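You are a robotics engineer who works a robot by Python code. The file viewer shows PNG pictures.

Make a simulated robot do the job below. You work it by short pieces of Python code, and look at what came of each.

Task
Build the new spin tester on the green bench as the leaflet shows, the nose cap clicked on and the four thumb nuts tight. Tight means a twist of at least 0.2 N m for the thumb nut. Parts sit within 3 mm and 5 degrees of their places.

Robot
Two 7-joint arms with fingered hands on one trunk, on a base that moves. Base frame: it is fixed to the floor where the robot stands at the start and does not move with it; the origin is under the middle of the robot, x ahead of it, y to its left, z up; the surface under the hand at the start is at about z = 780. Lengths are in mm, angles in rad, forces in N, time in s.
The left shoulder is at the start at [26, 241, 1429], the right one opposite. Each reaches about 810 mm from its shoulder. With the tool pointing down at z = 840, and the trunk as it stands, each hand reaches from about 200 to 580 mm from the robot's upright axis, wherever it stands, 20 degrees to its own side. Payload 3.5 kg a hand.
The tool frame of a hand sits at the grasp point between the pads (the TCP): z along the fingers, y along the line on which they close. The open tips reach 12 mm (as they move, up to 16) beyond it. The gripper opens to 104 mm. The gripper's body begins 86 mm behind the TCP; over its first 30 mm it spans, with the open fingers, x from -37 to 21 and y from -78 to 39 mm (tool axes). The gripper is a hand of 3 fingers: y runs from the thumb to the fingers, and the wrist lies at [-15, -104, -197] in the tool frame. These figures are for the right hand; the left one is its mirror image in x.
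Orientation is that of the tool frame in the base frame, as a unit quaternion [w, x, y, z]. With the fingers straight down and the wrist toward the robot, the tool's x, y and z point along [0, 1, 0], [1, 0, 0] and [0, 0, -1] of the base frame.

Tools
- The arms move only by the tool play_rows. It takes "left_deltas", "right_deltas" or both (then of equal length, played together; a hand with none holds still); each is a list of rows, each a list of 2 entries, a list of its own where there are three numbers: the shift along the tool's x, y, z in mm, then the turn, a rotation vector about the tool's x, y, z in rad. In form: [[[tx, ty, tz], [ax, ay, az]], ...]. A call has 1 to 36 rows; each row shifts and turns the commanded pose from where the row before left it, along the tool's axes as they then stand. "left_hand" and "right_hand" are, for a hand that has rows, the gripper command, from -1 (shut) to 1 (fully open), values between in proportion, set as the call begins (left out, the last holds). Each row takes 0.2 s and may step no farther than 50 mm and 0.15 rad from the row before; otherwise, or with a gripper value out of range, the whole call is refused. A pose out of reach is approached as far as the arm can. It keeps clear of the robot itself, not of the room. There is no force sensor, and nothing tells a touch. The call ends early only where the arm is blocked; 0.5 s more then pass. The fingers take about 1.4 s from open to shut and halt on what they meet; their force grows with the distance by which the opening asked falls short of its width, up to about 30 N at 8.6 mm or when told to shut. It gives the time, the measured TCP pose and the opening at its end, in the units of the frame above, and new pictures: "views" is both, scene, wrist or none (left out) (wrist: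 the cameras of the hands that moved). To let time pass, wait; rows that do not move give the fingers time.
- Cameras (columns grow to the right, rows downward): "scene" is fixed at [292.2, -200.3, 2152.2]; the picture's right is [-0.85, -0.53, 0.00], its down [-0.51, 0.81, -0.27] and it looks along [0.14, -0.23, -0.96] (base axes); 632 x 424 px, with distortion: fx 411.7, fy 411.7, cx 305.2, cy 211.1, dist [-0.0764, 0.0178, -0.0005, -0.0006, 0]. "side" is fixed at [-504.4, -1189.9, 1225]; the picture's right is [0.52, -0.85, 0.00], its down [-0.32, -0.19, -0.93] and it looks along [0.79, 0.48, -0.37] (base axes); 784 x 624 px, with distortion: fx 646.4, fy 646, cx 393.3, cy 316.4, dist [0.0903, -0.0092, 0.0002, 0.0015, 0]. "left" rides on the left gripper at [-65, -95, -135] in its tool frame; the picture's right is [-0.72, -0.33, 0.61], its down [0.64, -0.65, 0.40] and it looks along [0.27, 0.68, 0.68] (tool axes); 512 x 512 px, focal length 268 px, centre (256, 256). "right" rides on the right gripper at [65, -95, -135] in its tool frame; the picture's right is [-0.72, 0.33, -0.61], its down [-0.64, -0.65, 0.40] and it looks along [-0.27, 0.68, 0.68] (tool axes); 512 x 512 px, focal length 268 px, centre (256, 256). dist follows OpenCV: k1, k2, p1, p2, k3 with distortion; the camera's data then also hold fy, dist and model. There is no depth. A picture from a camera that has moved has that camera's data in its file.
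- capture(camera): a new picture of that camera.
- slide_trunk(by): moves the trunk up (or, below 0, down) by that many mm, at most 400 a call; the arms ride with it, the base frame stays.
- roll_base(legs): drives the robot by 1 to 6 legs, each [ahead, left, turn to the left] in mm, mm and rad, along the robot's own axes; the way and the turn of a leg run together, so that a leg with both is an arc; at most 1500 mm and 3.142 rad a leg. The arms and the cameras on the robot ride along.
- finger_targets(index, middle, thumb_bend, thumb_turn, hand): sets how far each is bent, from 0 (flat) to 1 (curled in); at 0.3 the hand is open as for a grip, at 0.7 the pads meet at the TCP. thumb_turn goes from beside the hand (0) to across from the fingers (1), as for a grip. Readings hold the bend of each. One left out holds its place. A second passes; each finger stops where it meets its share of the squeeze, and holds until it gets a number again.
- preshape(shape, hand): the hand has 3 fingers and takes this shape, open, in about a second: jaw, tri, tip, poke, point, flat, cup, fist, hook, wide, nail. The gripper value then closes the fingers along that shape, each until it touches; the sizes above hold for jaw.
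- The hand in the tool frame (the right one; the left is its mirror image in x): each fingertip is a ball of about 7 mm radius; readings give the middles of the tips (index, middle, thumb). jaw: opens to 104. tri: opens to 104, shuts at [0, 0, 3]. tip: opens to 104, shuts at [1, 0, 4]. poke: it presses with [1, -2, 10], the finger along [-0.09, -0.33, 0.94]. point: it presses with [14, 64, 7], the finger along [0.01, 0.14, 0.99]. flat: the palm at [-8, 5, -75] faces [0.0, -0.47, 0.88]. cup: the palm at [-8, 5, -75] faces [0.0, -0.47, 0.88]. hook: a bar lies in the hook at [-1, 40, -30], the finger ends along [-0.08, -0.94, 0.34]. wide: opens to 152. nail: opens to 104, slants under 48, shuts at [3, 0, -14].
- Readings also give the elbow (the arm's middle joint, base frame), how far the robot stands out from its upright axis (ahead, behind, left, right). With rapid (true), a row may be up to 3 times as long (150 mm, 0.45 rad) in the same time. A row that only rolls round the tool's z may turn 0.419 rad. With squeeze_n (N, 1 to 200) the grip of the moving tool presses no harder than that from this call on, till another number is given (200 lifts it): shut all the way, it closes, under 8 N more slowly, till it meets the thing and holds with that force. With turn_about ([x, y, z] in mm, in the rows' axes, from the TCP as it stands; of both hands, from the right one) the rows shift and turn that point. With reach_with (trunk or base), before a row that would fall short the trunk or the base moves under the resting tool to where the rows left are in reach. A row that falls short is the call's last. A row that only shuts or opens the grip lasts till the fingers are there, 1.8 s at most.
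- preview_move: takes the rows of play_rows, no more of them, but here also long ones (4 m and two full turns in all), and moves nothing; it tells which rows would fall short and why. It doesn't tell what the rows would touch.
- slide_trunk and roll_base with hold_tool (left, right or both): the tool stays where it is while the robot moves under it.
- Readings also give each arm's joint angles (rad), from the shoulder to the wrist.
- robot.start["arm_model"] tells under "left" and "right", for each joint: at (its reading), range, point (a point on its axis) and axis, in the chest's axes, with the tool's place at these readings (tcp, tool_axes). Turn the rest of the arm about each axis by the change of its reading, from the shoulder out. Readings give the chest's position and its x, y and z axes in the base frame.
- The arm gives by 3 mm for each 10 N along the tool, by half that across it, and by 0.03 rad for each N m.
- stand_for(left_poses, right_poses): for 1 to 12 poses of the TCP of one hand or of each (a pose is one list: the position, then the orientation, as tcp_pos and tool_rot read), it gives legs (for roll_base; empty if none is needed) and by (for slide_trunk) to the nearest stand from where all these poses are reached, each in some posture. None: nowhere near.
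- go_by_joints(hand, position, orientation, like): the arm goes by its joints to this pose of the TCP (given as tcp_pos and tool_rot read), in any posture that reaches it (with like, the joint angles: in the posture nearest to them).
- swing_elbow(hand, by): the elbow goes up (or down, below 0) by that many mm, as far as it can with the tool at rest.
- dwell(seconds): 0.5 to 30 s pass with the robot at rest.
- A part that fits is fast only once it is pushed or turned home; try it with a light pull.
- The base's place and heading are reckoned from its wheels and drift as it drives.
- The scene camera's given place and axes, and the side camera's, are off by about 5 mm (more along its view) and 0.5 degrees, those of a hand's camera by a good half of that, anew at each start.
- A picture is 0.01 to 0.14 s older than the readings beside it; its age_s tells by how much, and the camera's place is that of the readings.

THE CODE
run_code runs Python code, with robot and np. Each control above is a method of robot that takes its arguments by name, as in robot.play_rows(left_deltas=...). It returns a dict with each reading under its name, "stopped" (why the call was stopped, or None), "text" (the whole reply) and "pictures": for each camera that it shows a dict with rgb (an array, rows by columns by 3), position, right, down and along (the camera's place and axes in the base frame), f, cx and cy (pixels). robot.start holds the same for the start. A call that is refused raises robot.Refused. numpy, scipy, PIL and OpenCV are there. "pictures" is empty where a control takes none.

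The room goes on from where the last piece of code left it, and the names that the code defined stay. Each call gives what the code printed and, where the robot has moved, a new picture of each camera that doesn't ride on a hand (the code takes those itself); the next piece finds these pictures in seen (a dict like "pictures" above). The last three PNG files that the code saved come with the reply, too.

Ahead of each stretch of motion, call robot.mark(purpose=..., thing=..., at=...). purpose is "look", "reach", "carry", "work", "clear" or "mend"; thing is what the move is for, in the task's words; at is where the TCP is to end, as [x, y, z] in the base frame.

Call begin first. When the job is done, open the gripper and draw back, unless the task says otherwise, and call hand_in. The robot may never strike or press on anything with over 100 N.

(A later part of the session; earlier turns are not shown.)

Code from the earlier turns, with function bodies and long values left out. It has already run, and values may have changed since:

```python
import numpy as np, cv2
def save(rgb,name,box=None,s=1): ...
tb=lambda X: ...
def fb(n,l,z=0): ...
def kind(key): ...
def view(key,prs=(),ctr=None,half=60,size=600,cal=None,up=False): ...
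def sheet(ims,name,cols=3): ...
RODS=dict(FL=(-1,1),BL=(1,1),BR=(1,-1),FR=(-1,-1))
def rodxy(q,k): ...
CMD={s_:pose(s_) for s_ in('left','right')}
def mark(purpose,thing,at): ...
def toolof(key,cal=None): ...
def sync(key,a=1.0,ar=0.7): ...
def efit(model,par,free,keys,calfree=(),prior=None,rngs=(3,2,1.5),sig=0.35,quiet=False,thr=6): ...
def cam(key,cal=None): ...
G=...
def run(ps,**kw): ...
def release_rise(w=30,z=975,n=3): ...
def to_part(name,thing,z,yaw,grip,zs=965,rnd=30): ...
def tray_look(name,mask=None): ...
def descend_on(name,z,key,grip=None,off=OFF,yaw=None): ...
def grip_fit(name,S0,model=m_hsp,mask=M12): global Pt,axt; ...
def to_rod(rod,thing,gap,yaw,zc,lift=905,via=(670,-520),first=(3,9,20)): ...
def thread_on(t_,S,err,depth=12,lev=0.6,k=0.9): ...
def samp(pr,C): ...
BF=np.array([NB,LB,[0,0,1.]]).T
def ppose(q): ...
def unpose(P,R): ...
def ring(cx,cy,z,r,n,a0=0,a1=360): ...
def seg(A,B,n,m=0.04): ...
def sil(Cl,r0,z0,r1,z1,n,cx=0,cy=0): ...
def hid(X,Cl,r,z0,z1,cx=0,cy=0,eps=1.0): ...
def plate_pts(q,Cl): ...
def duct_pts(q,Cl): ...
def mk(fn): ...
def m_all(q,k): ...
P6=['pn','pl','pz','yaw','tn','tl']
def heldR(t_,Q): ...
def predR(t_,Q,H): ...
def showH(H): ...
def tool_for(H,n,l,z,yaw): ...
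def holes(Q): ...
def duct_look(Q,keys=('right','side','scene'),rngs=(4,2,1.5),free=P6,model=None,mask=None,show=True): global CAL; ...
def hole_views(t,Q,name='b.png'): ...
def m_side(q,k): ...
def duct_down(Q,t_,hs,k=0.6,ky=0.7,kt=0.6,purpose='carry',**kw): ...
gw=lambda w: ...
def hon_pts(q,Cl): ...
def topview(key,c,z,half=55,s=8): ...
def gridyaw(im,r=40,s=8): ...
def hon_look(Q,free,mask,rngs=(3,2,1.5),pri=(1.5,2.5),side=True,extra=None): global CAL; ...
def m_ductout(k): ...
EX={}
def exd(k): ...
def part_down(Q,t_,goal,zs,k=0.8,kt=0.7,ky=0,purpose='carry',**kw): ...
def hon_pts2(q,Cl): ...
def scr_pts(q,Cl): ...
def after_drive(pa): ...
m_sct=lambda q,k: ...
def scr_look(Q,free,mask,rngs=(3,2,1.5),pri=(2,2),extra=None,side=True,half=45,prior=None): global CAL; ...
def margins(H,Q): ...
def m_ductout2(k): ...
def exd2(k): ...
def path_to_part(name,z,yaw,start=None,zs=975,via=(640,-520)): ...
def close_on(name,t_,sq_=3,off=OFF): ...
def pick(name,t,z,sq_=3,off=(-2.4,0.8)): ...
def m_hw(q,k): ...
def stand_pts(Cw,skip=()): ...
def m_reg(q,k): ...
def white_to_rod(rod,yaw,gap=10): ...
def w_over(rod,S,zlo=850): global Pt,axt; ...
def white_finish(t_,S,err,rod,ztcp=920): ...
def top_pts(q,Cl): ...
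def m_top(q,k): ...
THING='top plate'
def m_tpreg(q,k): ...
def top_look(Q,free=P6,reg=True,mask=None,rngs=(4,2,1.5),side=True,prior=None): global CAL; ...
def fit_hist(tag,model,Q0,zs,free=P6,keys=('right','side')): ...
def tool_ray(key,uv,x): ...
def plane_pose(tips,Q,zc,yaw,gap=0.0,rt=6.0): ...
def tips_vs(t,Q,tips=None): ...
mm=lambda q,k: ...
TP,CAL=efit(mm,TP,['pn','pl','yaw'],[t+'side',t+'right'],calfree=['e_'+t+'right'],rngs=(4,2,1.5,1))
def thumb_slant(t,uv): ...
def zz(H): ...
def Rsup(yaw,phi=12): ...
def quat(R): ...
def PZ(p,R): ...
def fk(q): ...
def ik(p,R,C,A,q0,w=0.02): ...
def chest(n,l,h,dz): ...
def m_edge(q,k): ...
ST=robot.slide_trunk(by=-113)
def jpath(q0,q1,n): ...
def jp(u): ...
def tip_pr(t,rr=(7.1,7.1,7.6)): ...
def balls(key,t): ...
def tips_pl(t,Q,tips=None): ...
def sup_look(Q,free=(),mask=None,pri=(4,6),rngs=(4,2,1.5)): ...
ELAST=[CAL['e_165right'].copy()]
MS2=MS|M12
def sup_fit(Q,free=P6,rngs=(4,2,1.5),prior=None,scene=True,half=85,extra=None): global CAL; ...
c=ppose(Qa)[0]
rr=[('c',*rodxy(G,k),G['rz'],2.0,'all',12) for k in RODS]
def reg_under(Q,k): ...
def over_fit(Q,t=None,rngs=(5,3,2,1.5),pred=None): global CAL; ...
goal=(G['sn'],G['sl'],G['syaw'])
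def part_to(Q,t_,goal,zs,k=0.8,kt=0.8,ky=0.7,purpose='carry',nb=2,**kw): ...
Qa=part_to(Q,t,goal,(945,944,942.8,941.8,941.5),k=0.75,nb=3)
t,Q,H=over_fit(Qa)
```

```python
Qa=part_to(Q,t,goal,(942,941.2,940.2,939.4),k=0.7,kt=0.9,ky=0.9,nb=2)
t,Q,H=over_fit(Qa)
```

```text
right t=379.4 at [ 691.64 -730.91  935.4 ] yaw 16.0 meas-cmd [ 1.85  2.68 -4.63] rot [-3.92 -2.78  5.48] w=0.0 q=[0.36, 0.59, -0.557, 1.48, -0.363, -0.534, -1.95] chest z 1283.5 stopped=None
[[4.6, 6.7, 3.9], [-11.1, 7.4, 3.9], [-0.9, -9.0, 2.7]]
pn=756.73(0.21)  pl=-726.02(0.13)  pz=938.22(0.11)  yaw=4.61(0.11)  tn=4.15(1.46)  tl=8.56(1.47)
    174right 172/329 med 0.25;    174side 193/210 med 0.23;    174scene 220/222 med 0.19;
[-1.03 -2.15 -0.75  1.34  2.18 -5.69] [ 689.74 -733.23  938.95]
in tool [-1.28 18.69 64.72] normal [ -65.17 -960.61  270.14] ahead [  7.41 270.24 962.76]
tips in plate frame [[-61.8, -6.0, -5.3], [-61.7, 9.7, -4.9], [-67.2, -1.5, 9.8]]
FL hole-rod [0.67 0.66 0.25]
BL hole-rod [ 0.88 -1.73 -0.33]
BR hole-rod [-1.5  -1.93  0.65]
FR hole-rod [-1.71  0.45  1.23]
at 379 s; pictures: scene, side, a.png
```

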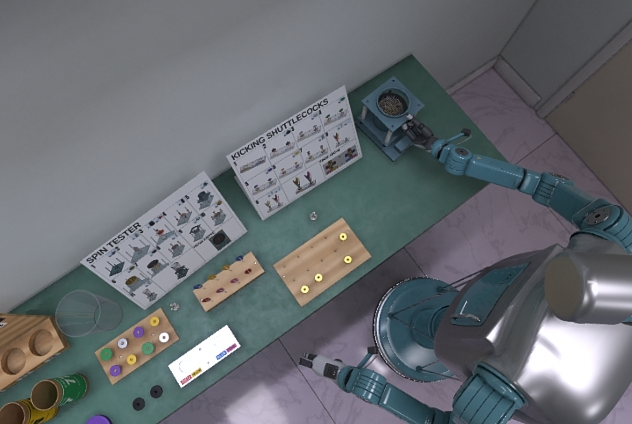

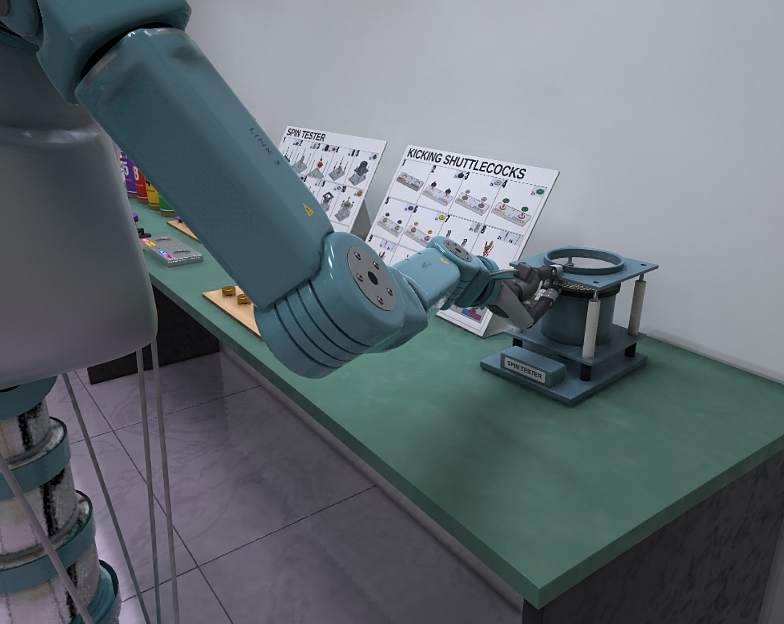

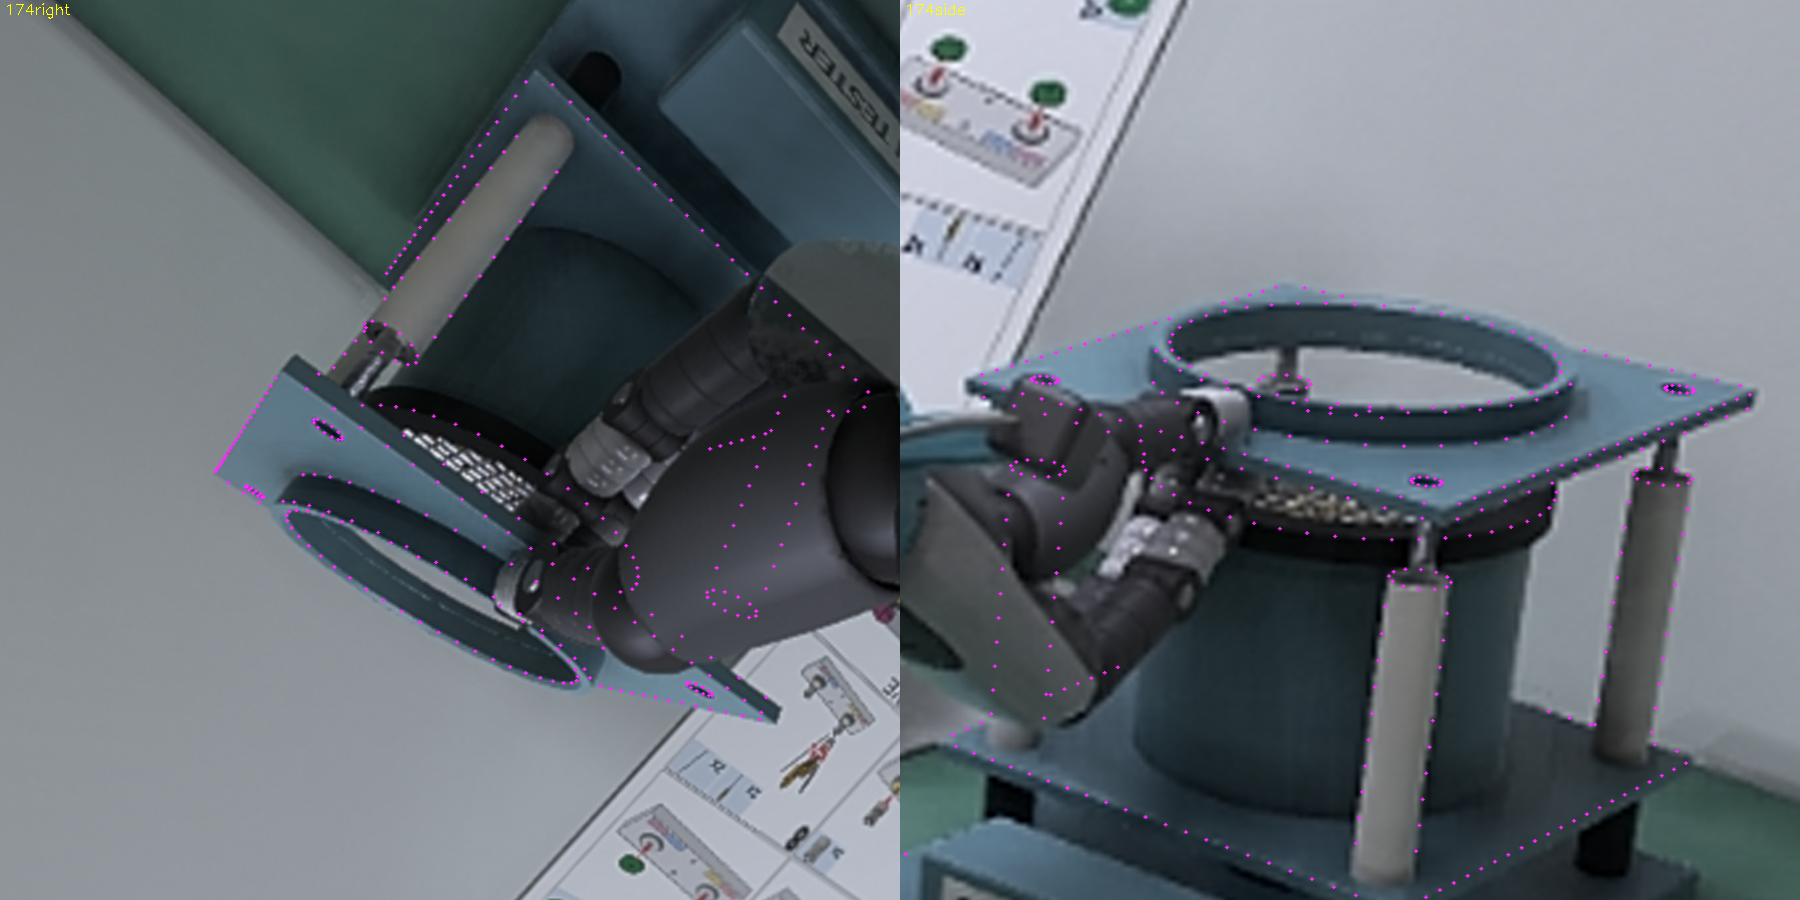

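```python
Qa=part_to(Q,t,goal,(938.2,938.0,937.4,936.4,935.2),k=0.85,kt=0.5,ky=0.8,nb=2)
t,Q,H=over_fit(Qa)
```

```text
right t=380.9 at [ 692.93 -730.37  933.1 ] yaw 16.7 meas-cmd [ 2.72  3.39 -2.66] rot [-7.85  4.04 -6.87] w=0.0 q=[0.361, 0.593, -0.562, 1.468, -0.356, -0.518, -1.95] chest z 1283.5 stopped=None
[[4.6, 6.7, 3.9], [-11.2, 6.5, 3.9], [-0.9, -9.0, 2.7]]
pn=757.39(0.20)  pl=-726.25(0.13)  pz=935.20(0.10)  yaw=4.87(0.11)  tn=8.98(1.43)  tl=4.65(1.43)
    175right 180/332 med 0.29;    175side 196/210 med 0.20;    175scene 221/222 med 0.16;
[-0.87 -2.89 -1.82  0.2   2.91 -3.21] [ 690.43 -733.74  936.29]
in tool [-0.93 18.87 64.68] normal [ -59.91 -960.35  272.27] ahead [ 12.23 272.03 962.21]
tips in plate frame [[-61.7, -6.0, -5.2], [-62.0, 9.8, -4.1], [-67.2, -1.4, 9.9]]
FL hole-rod [ 1.09  0.14 -2.24]
BL hole-rod [ 1.25 -1.7  -3.36]
BR hole-rod [-0.58 -1.87 -2.9 ]
FR hole-rod [-0.74 -0.03 -1.78]
at 381 s; pictures: scene, side, a.png
```

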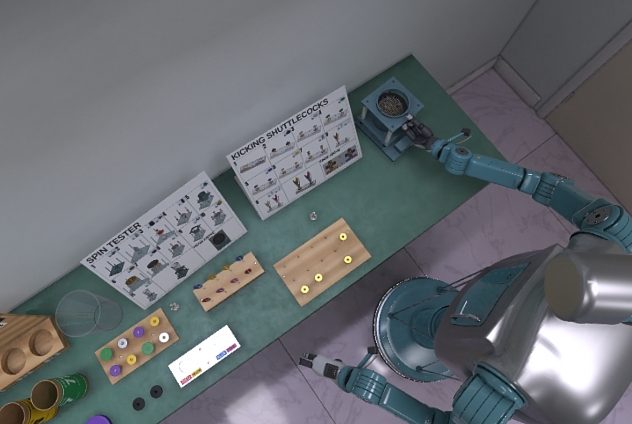

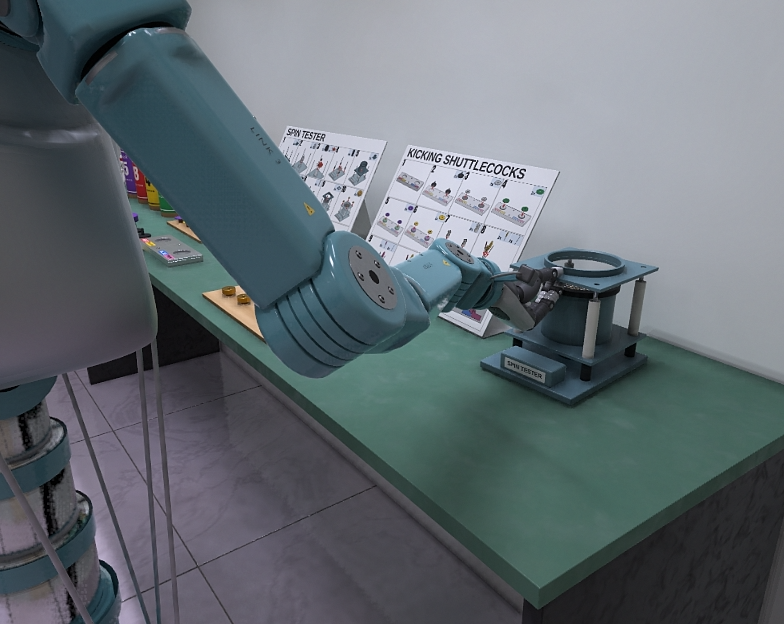

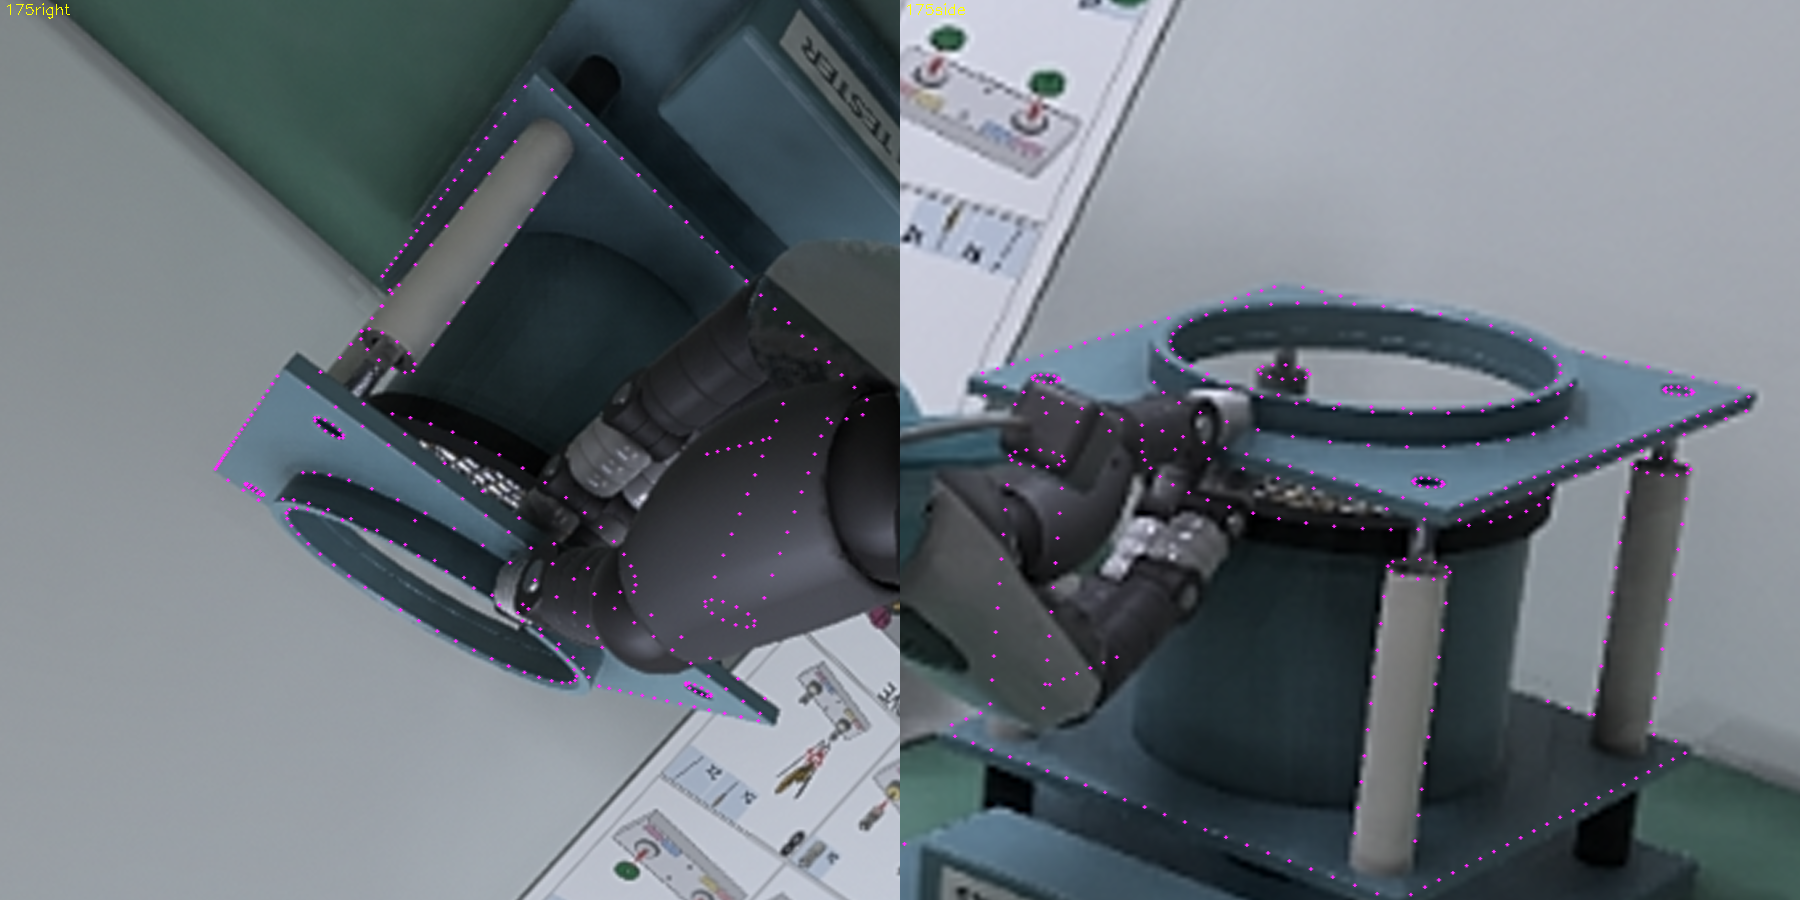

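```python
Qa=part_to(Q,t,goal,(934.6,933.4,931.8,930.2,929.2),k=0.6,kt=0.5,ky=0.55,nb=2)
t,Q,H=over_fit(Qa)
```

```text
right t=382.2 at [ 693.56 -731.62  927.4 ] yaw 18.5 meas-cmd [ 3.22  2.17 -2.57] rot [2.87 1.87 0.27] w=0.0 q=[0.356, 0.59, -0.555, 1.449, -0.372, -0.485, -1.937] chest z 1283.5 stopped=None
[[4.6, 6.7, 3.9], [-11.2, 6.5, 3.9], [-0.9, -9.0, 2.7]]
pn=756.96(0.22)  pl=-726.85(0.12)  pz=930.28(0.11)  yaw=5.17(0.11)  tn=4.73(1.36)  tl=-0.23(1.46)
    176right 190/356 med 0.27;    176side 199/210 med 0.24;    176scene 220/222 med 0.23;
[ 0.04 -2.09 -1.73  3.8   3.98 -5.03] [ 689.74 -734.78  931.13]
in tool [-0.76 19.18 64.92] normal [ -62.91 -959.54  274.45] ahead [ 15.34 274.03 961.6 ]
tips in plate frame [[-62.0, -6.0, -5.1], [-62.3, 9.8, -3.9], [-67.6, -1.5, 10.0]]
FL hole-rod [ 0.38 -0.8  -7.17]
BL hole-rod [ 0.49 -2.02 -7.73]
BR hole-rod [-0.73 -2.13 -7.81]
FR hole-rod [-0.84 -0.91 -7.25]
at 382 s; pictures: scene, side, a.png
```

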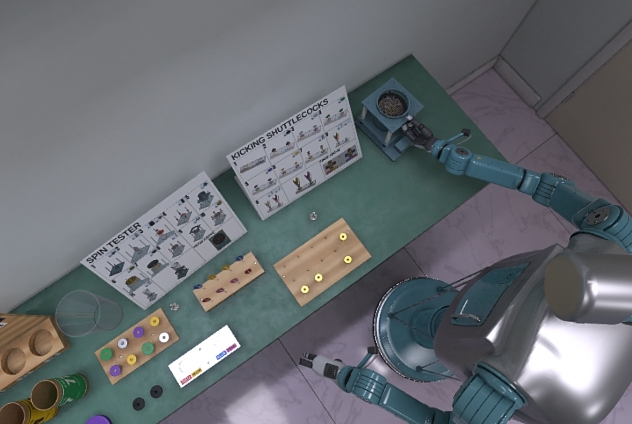

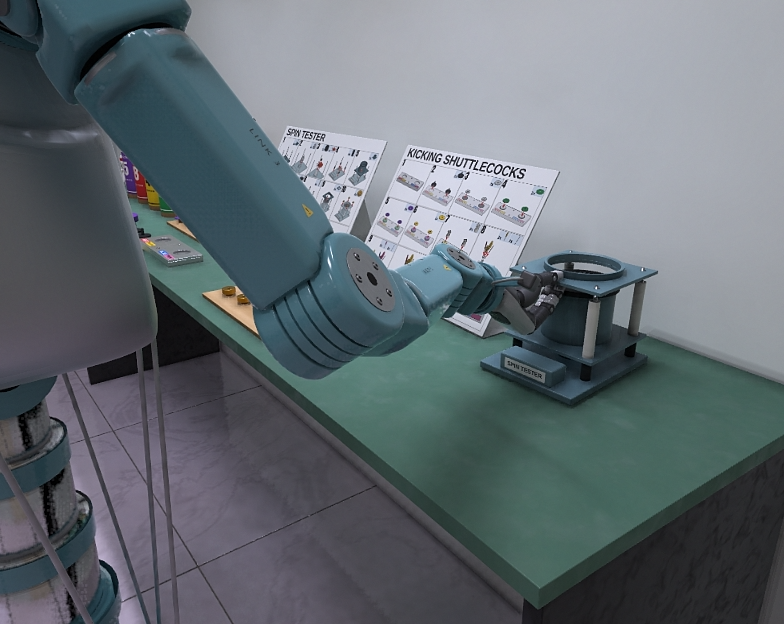

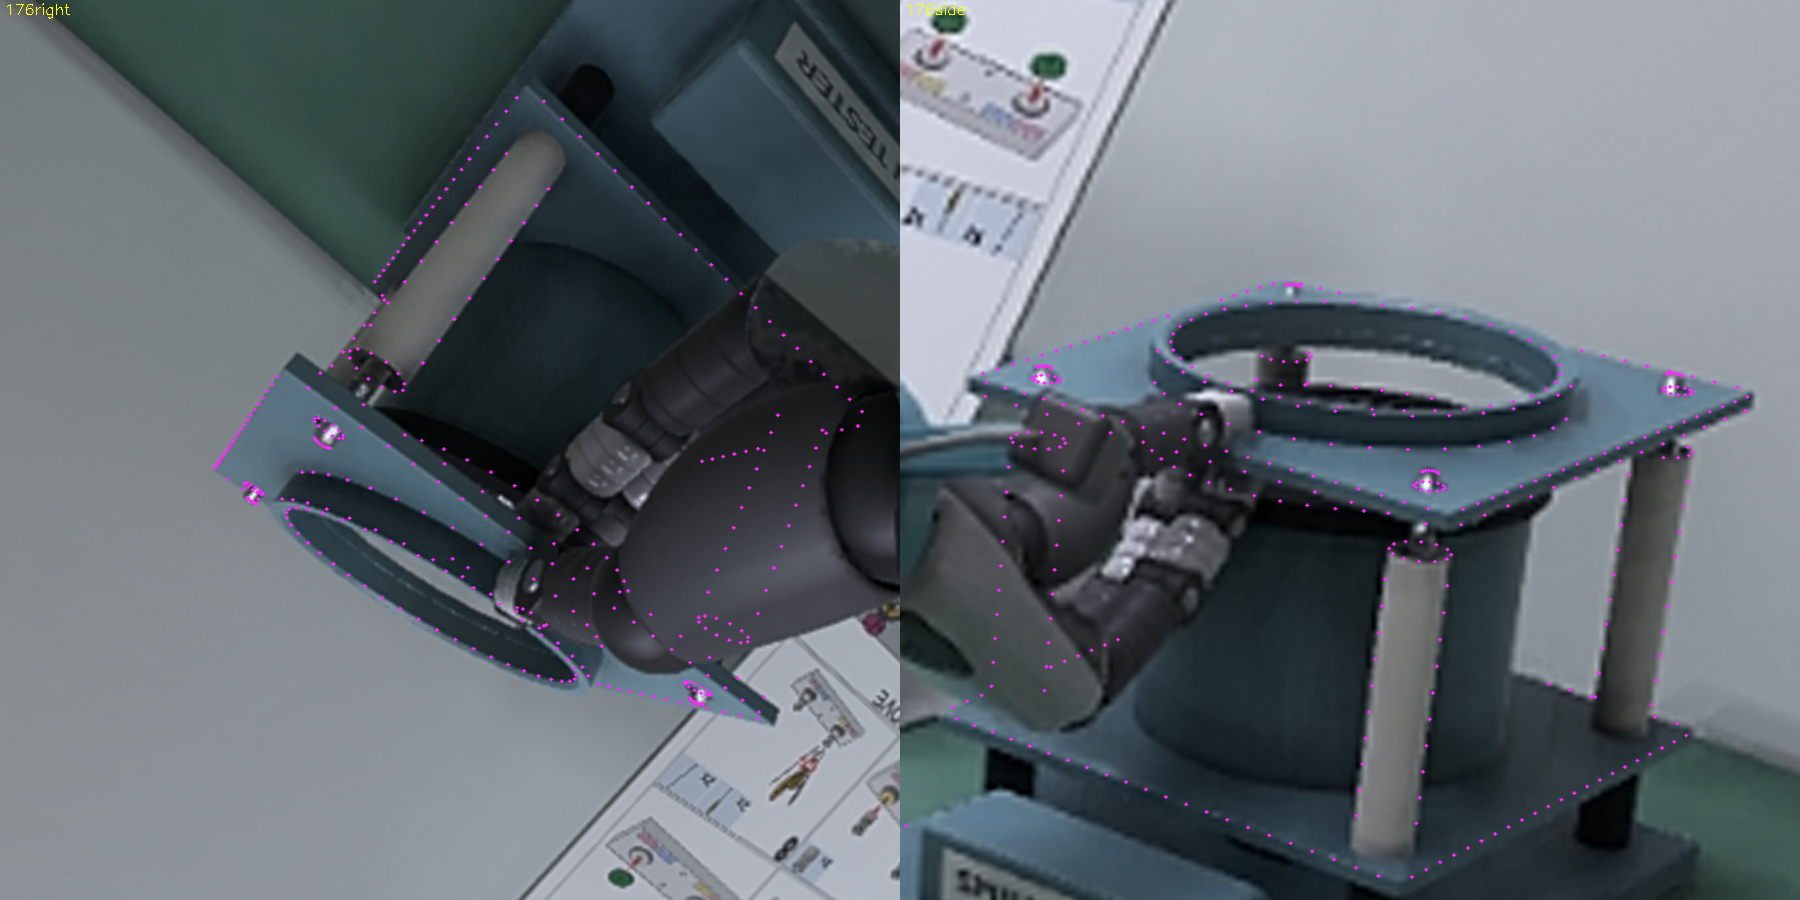

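```python
P,Rp=ppose(Q); hc=lambda k:P+Rp@np.array([RODS[k][0]*59.84,RODS[k][1]*59.84,4.05])
sheet([view(t+'right',[],ctr=hc(k),half=13,size=600,up=True) for k in ('FR','FL','BR')],'a.png')
sheet([view(t+'side',[],ctr=hc(k),half=8,size=600) for k in ('FR','FL','BR')],'b.png')
sheet([view(t+'scene',[],ctr=hc(k),half=5,size=450) for k in RODS],'c.png')
```

```text
at 382 s; pictures: a.png, b.png, c.png
```

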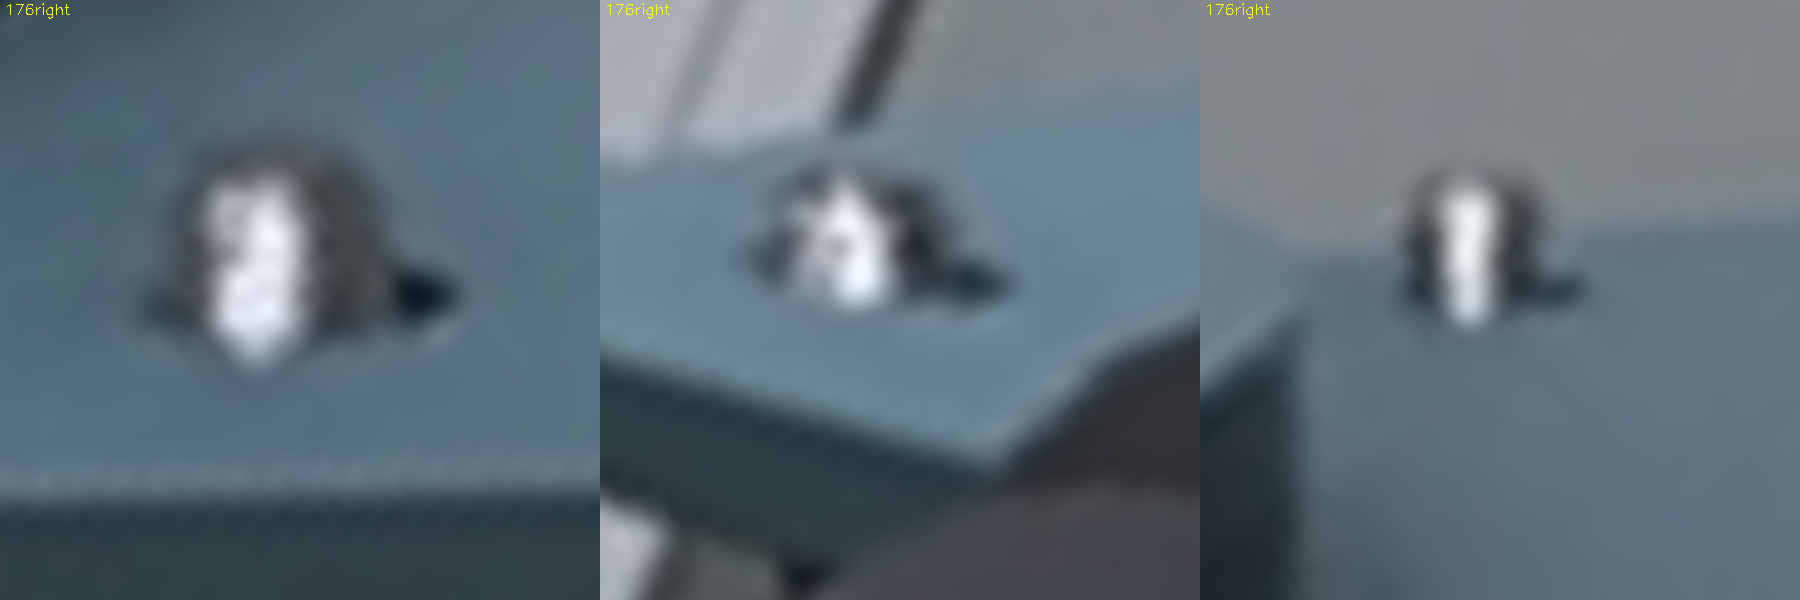

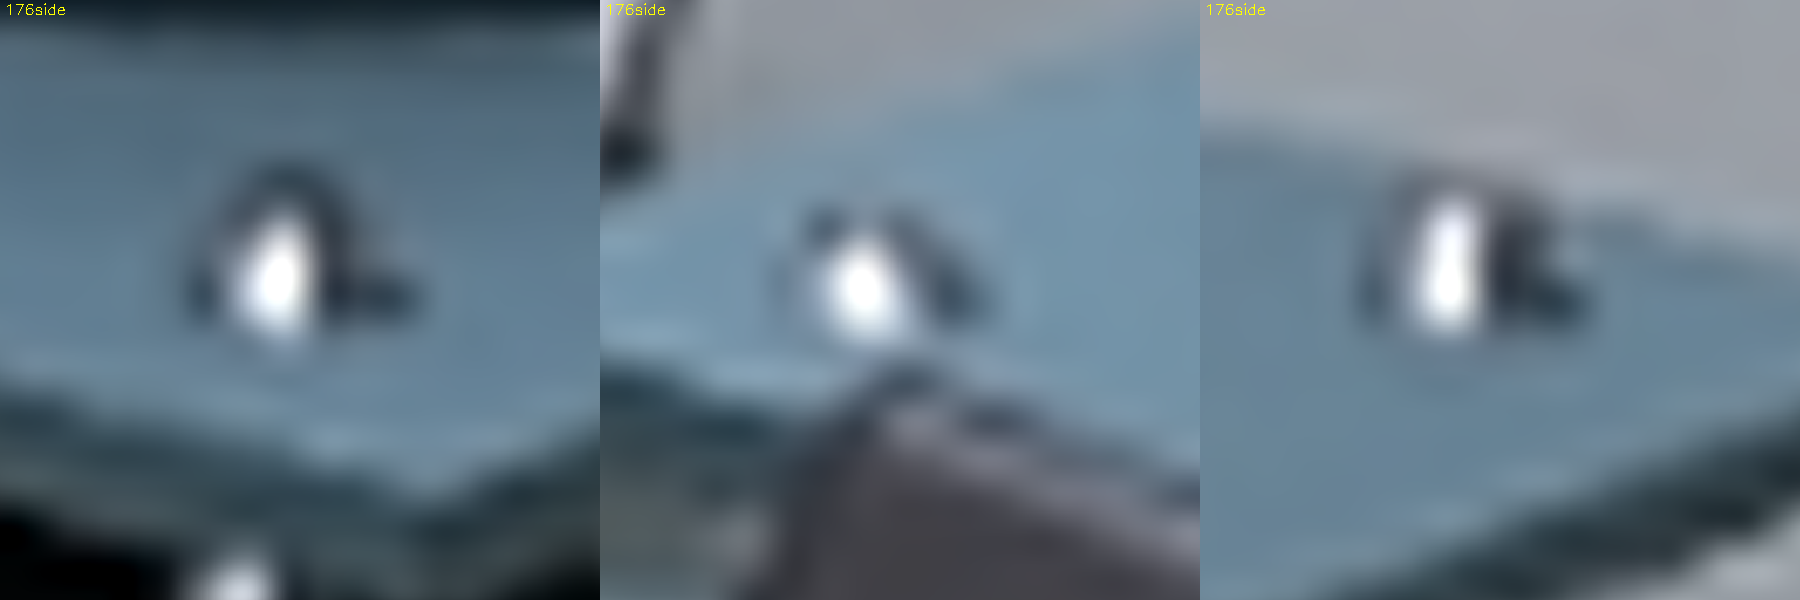

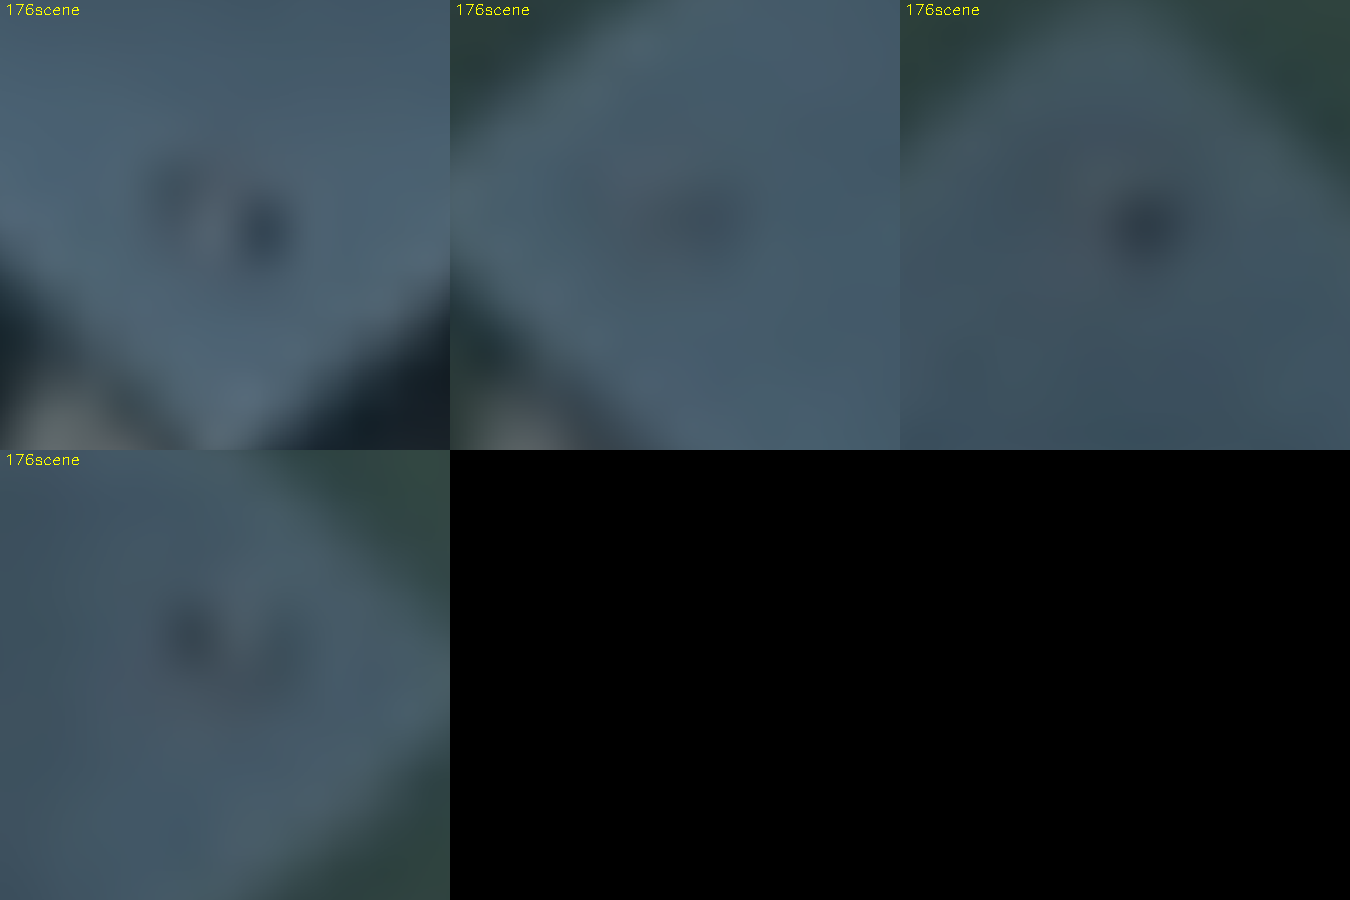

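```python
goal2=(Q['pn']-0.1,Q['pl']+0.8,Q['yaw']+0.3)
Qa=part_to(Q,t,goal2,(929.6,928,926,924,922.2,920.8),k=1,kt=0.5,ky=1,nb=2)
t,Q,H=over_fit(Qa)
```

```text
right t=383.8 at [ 693.4  -730.72  919.5 ] yaw 17.7 meas-cmd [ 3.72  3.61 -1.99] rot [-8.09  1.42  3.57] w=0.0 q=[0.349, 0.567, -0.545, 1.414, -0.412, -0.452, -1.927] chest z 1283.6 stopped=None
[[4.6, 6.7, 3.9], [-11.4, 6.7, 3.6], [-0.9, -9.0, 2.7]]
pn=756.93(0.22)  pl=-725.03(0.13)  pz=922.85(0.10)  yaw=5.30(0.11)  tn=-1.61(1.39)  tl=1.61(1.43)
    177right 175/332 med 0.25;    177side 201/213 med 0.22;    177scene 217/222 med 0.23;
[ 0.26 -1.79 -1.83  1.52  4.67 -2.92] [ 689.76 -733.02  923.15]
in tool [-0.4  18.86 64.96] normal [ -57.21 -960.49  272.37] ahead [ 19.65 271.68 962.19]
tips in plate frame [[-62.0, -5.9, -5.2], [-62.6, 10.0, -4.4], [-67.5, -1.4, 9.8]]
FL hole-rod [  0.21   0.87 -15.11]
BL hole-rod [  0.3   -0.07 -14.94]
BR hole-rod [ -0.64  -0.15 -14.73]
FR hole-rod [ -0.72   0.78 -14.9 ]
at 384 s; pictures: scene, side, a.png
```

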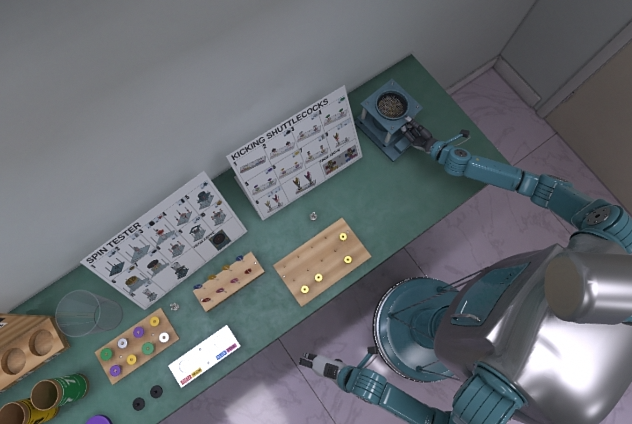

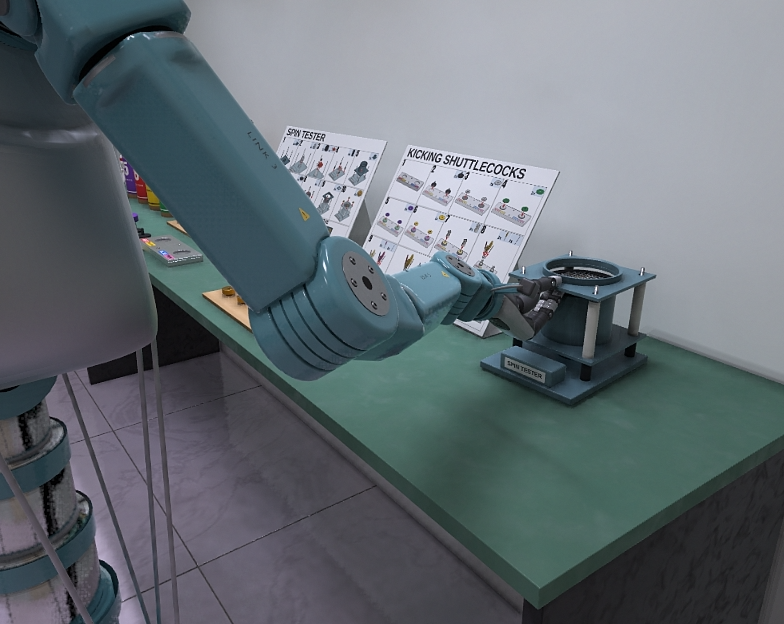

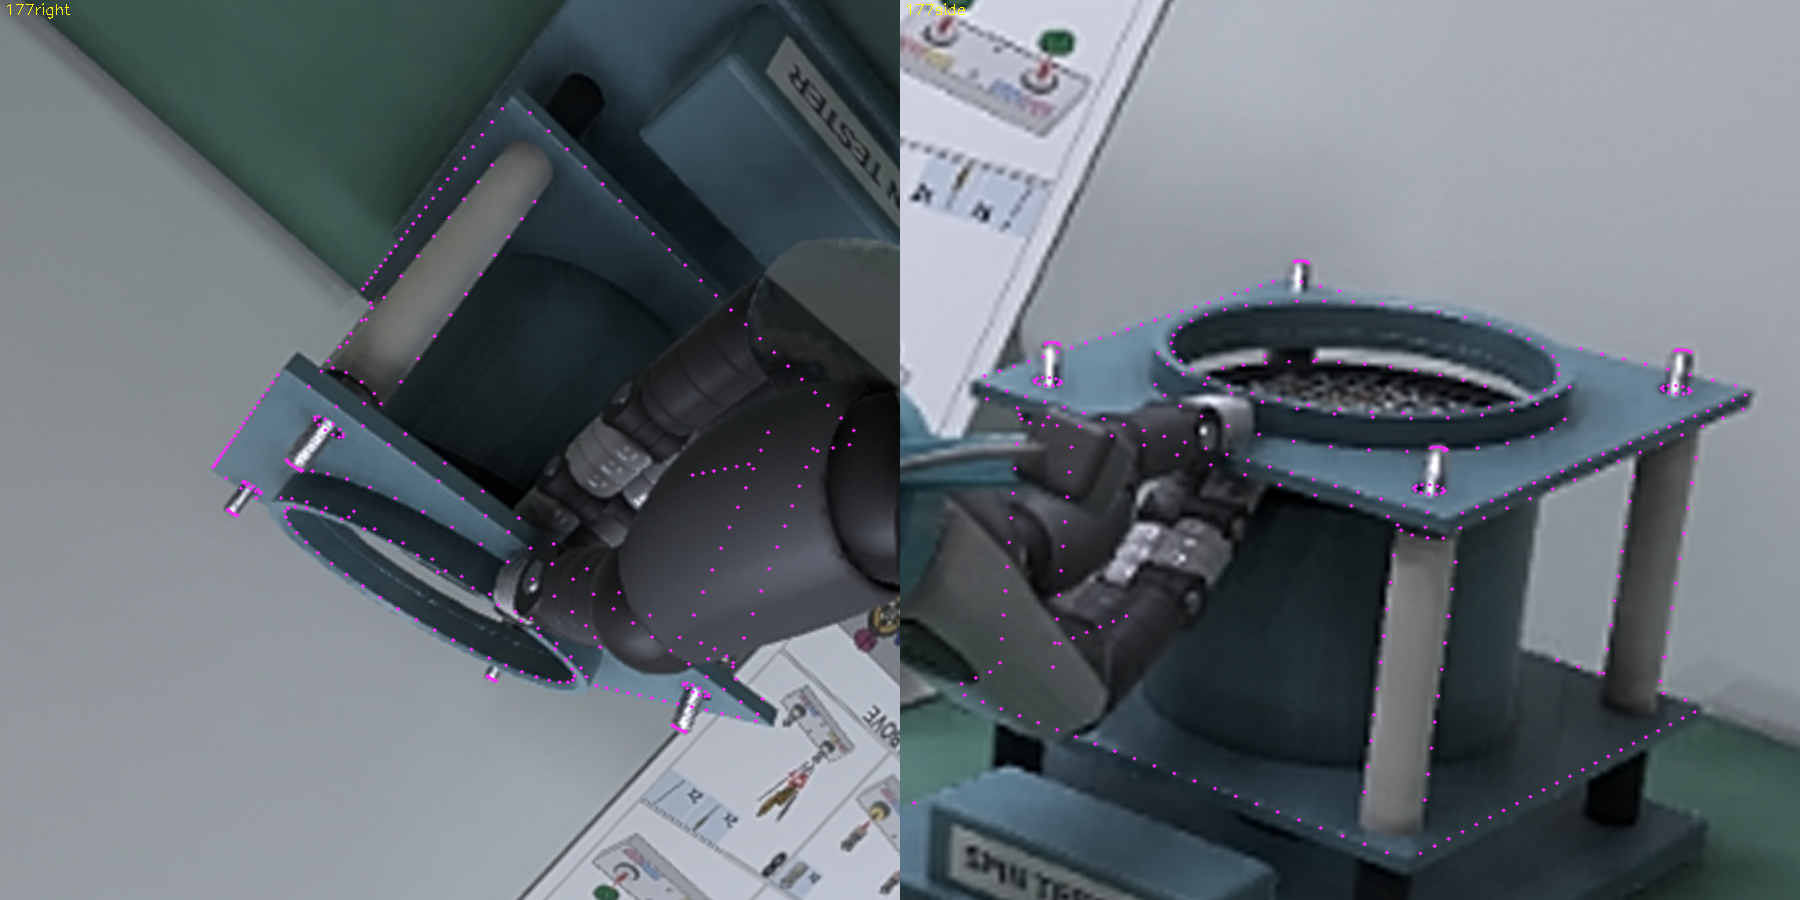

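```python
goal2=(Q['pn']-0.1,Q['pl']-0.7,Q['yaw'])
Qa=part_to(Q,t,goal2,(922.4,921.2,919.6,918.2,917.2),k=1,kt=0.0,ky=0,nb=2)
t,Q,H=over_fit(Qa)
```

```text
right t=385.2 at [ 693.89 -730.08  916.4 ] yaw 17.7 meas-cmd [ 4.23  3.65 -1.1 ] rot [ 1.62 -6.3   5.54] w=0.0 q=[0.347, 0.552, -0.531, 1.388, -0.443, -0.424, -1.913] chest z 1283.3 stopped=None
[[5.2, 3.2, 3.6], [-10.2, 5.6, 3.2], [-0.5, -11.3, 4.1]]
pn=758.39(0.23)  pl=-725.44(0.13)  pz=921.96(0.13)  yaw=5.53(0.12)  tn=-65.24(1.72)  tl=-1.86(1.99)
    178right 146/329 med 0.18;    178side 168/213 med 0.45;    178scene 218/222 med 0.22;
[ 0.63 -0.71 -1.51  0.48  4.18 -6.55] [ 691.01 -732.99  920.33]
in tool [ 0.14 17.51 65.52] normal [ -66.7  -973.68  217.92] ahead [ 14.24 217.46 975.97]
tips in plate frame [[-63.5, -6.0, 0.1], [-63.6, 9.5, -1.3], [-66.2, -1.3, 14.7]]
FL hole-rod [  1.6    0.19 -19.97]
BL hole-rod [  1.38  -0.27 -12.18]
BR hole-rod [  0.91  -0.31 -11.65]
FR hole-rod [  1.13   0.15 -19.44]
at 385 s; pictures: scene, side, a.png
```

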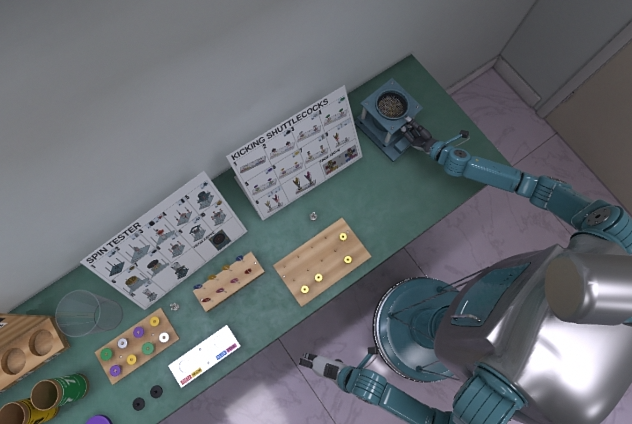

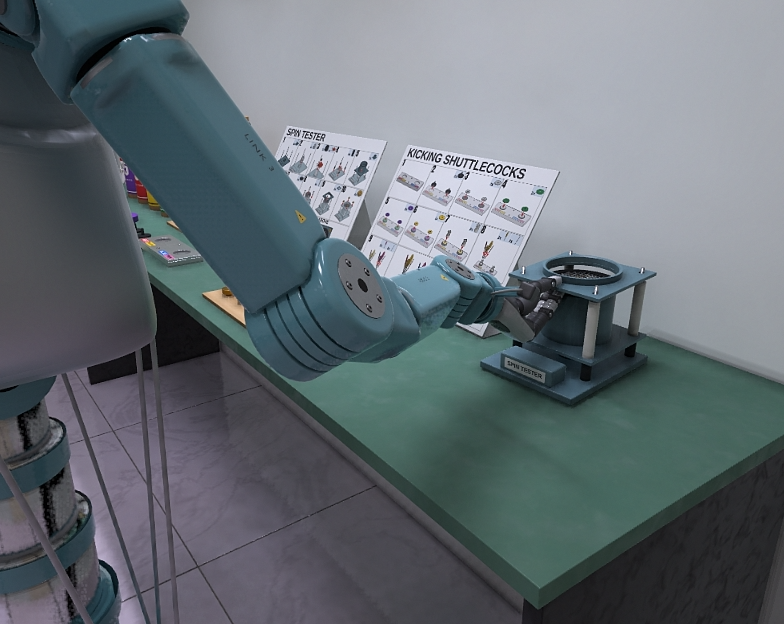

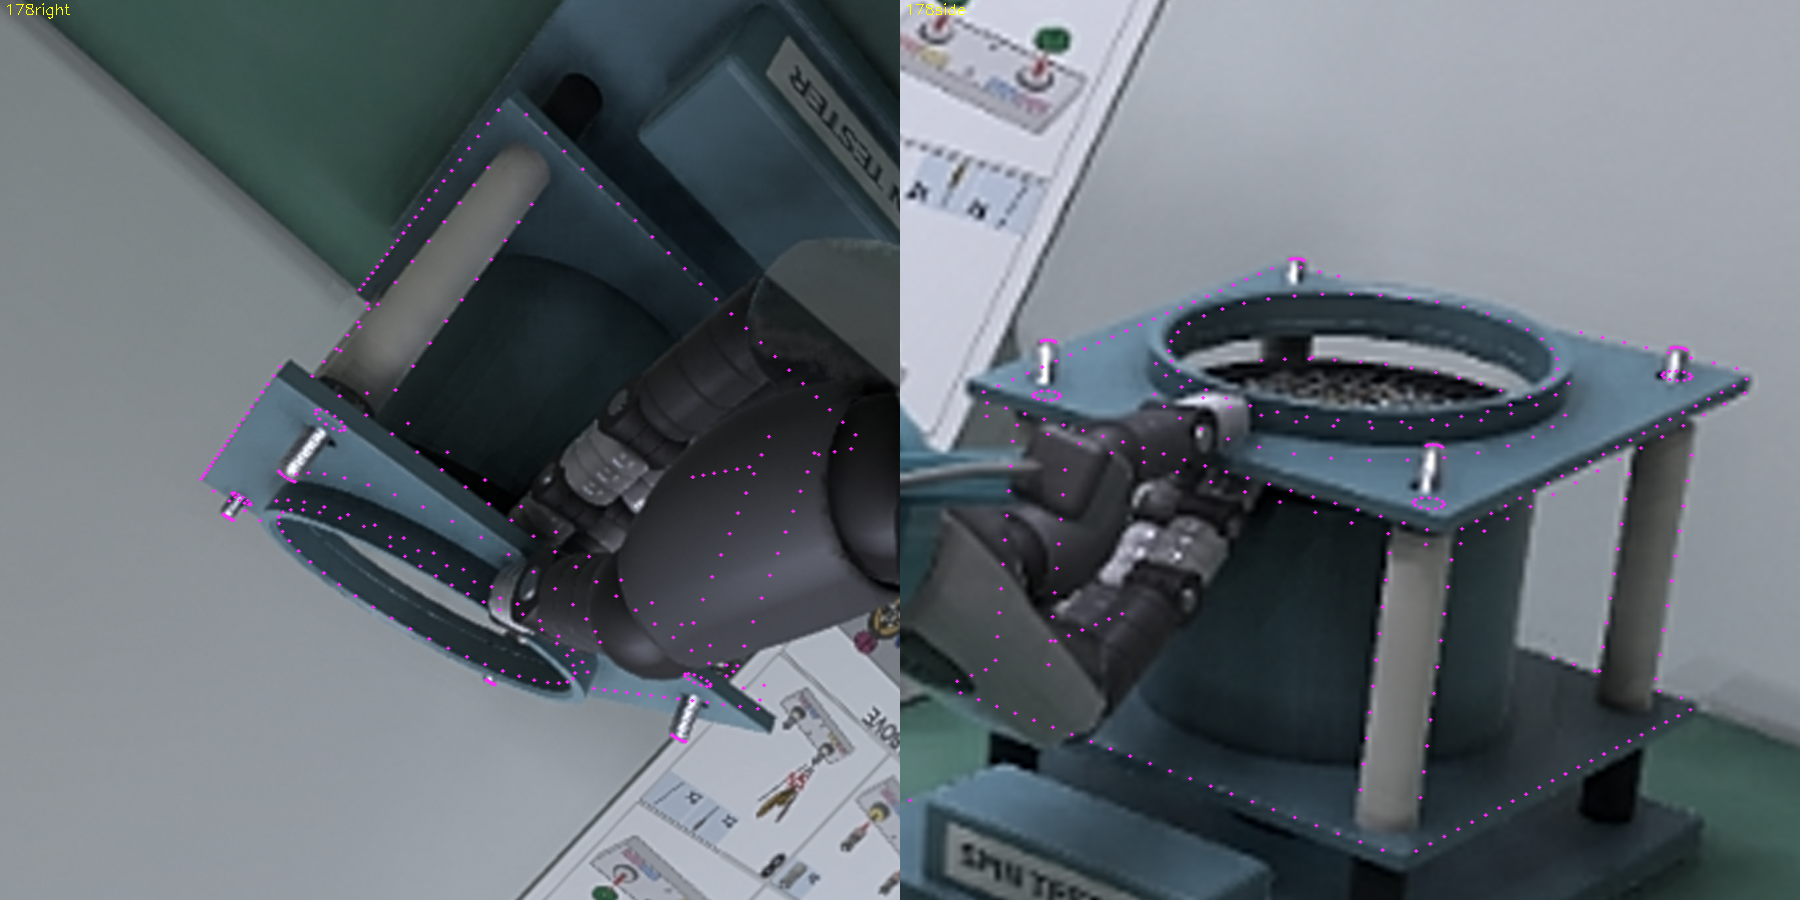

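```python
t,Q,H=over_fit(dict(Q,pz=923.8,tn=-30,pn=757),t,rngs=(2,1.5,1))
P,Rp=ppose(Q)
sheet([view(t+'right',[],ctr=hc(k),half=16,size=600,up=True) for k in ('FR','FL','BR')],'b.png')
sheet([view(t+'side',[],ctr=hc(k),half=10,size=600) for k in ('FR','FL','BR')],'c.png')
```

```text
pn=757.18(0.21)  pl=-724.92(0.12)  pz=924.30(0.10)  yaw=5.45(0.11)  tn=-28.89(1.44)  tl=-0.07(1.43)
    178right 176/329 med 0.29;    178side 203/213 med 0.23;    178scene 219/222 med 0.22;
[ 0.9  -0.8  -1.69  1.63  4.68 -3.45] [ 690.68 -732.79  920.39]
in tool [-0.32 15.25 65.31] normal [ -62.33 -964.85  255.3 ] ahead [ 19.82 254.55 966.86]
tips in plate frame [[-62.6, -6.5, -4.5], [-62.7, 9.0, -5.9], [-65.9, -1.8, 10.0]]
FL hole-rod [  0.35   0.81 -15.35]
BL hole-rod [  0.36   0.18 -11.91]
BR hole-rod [ -0.27   0.13 -11.59]
FR hole-rod [ -0.28   0.76 -15.03]
at 385 s; pictures: a.png, b.png, c.png
```

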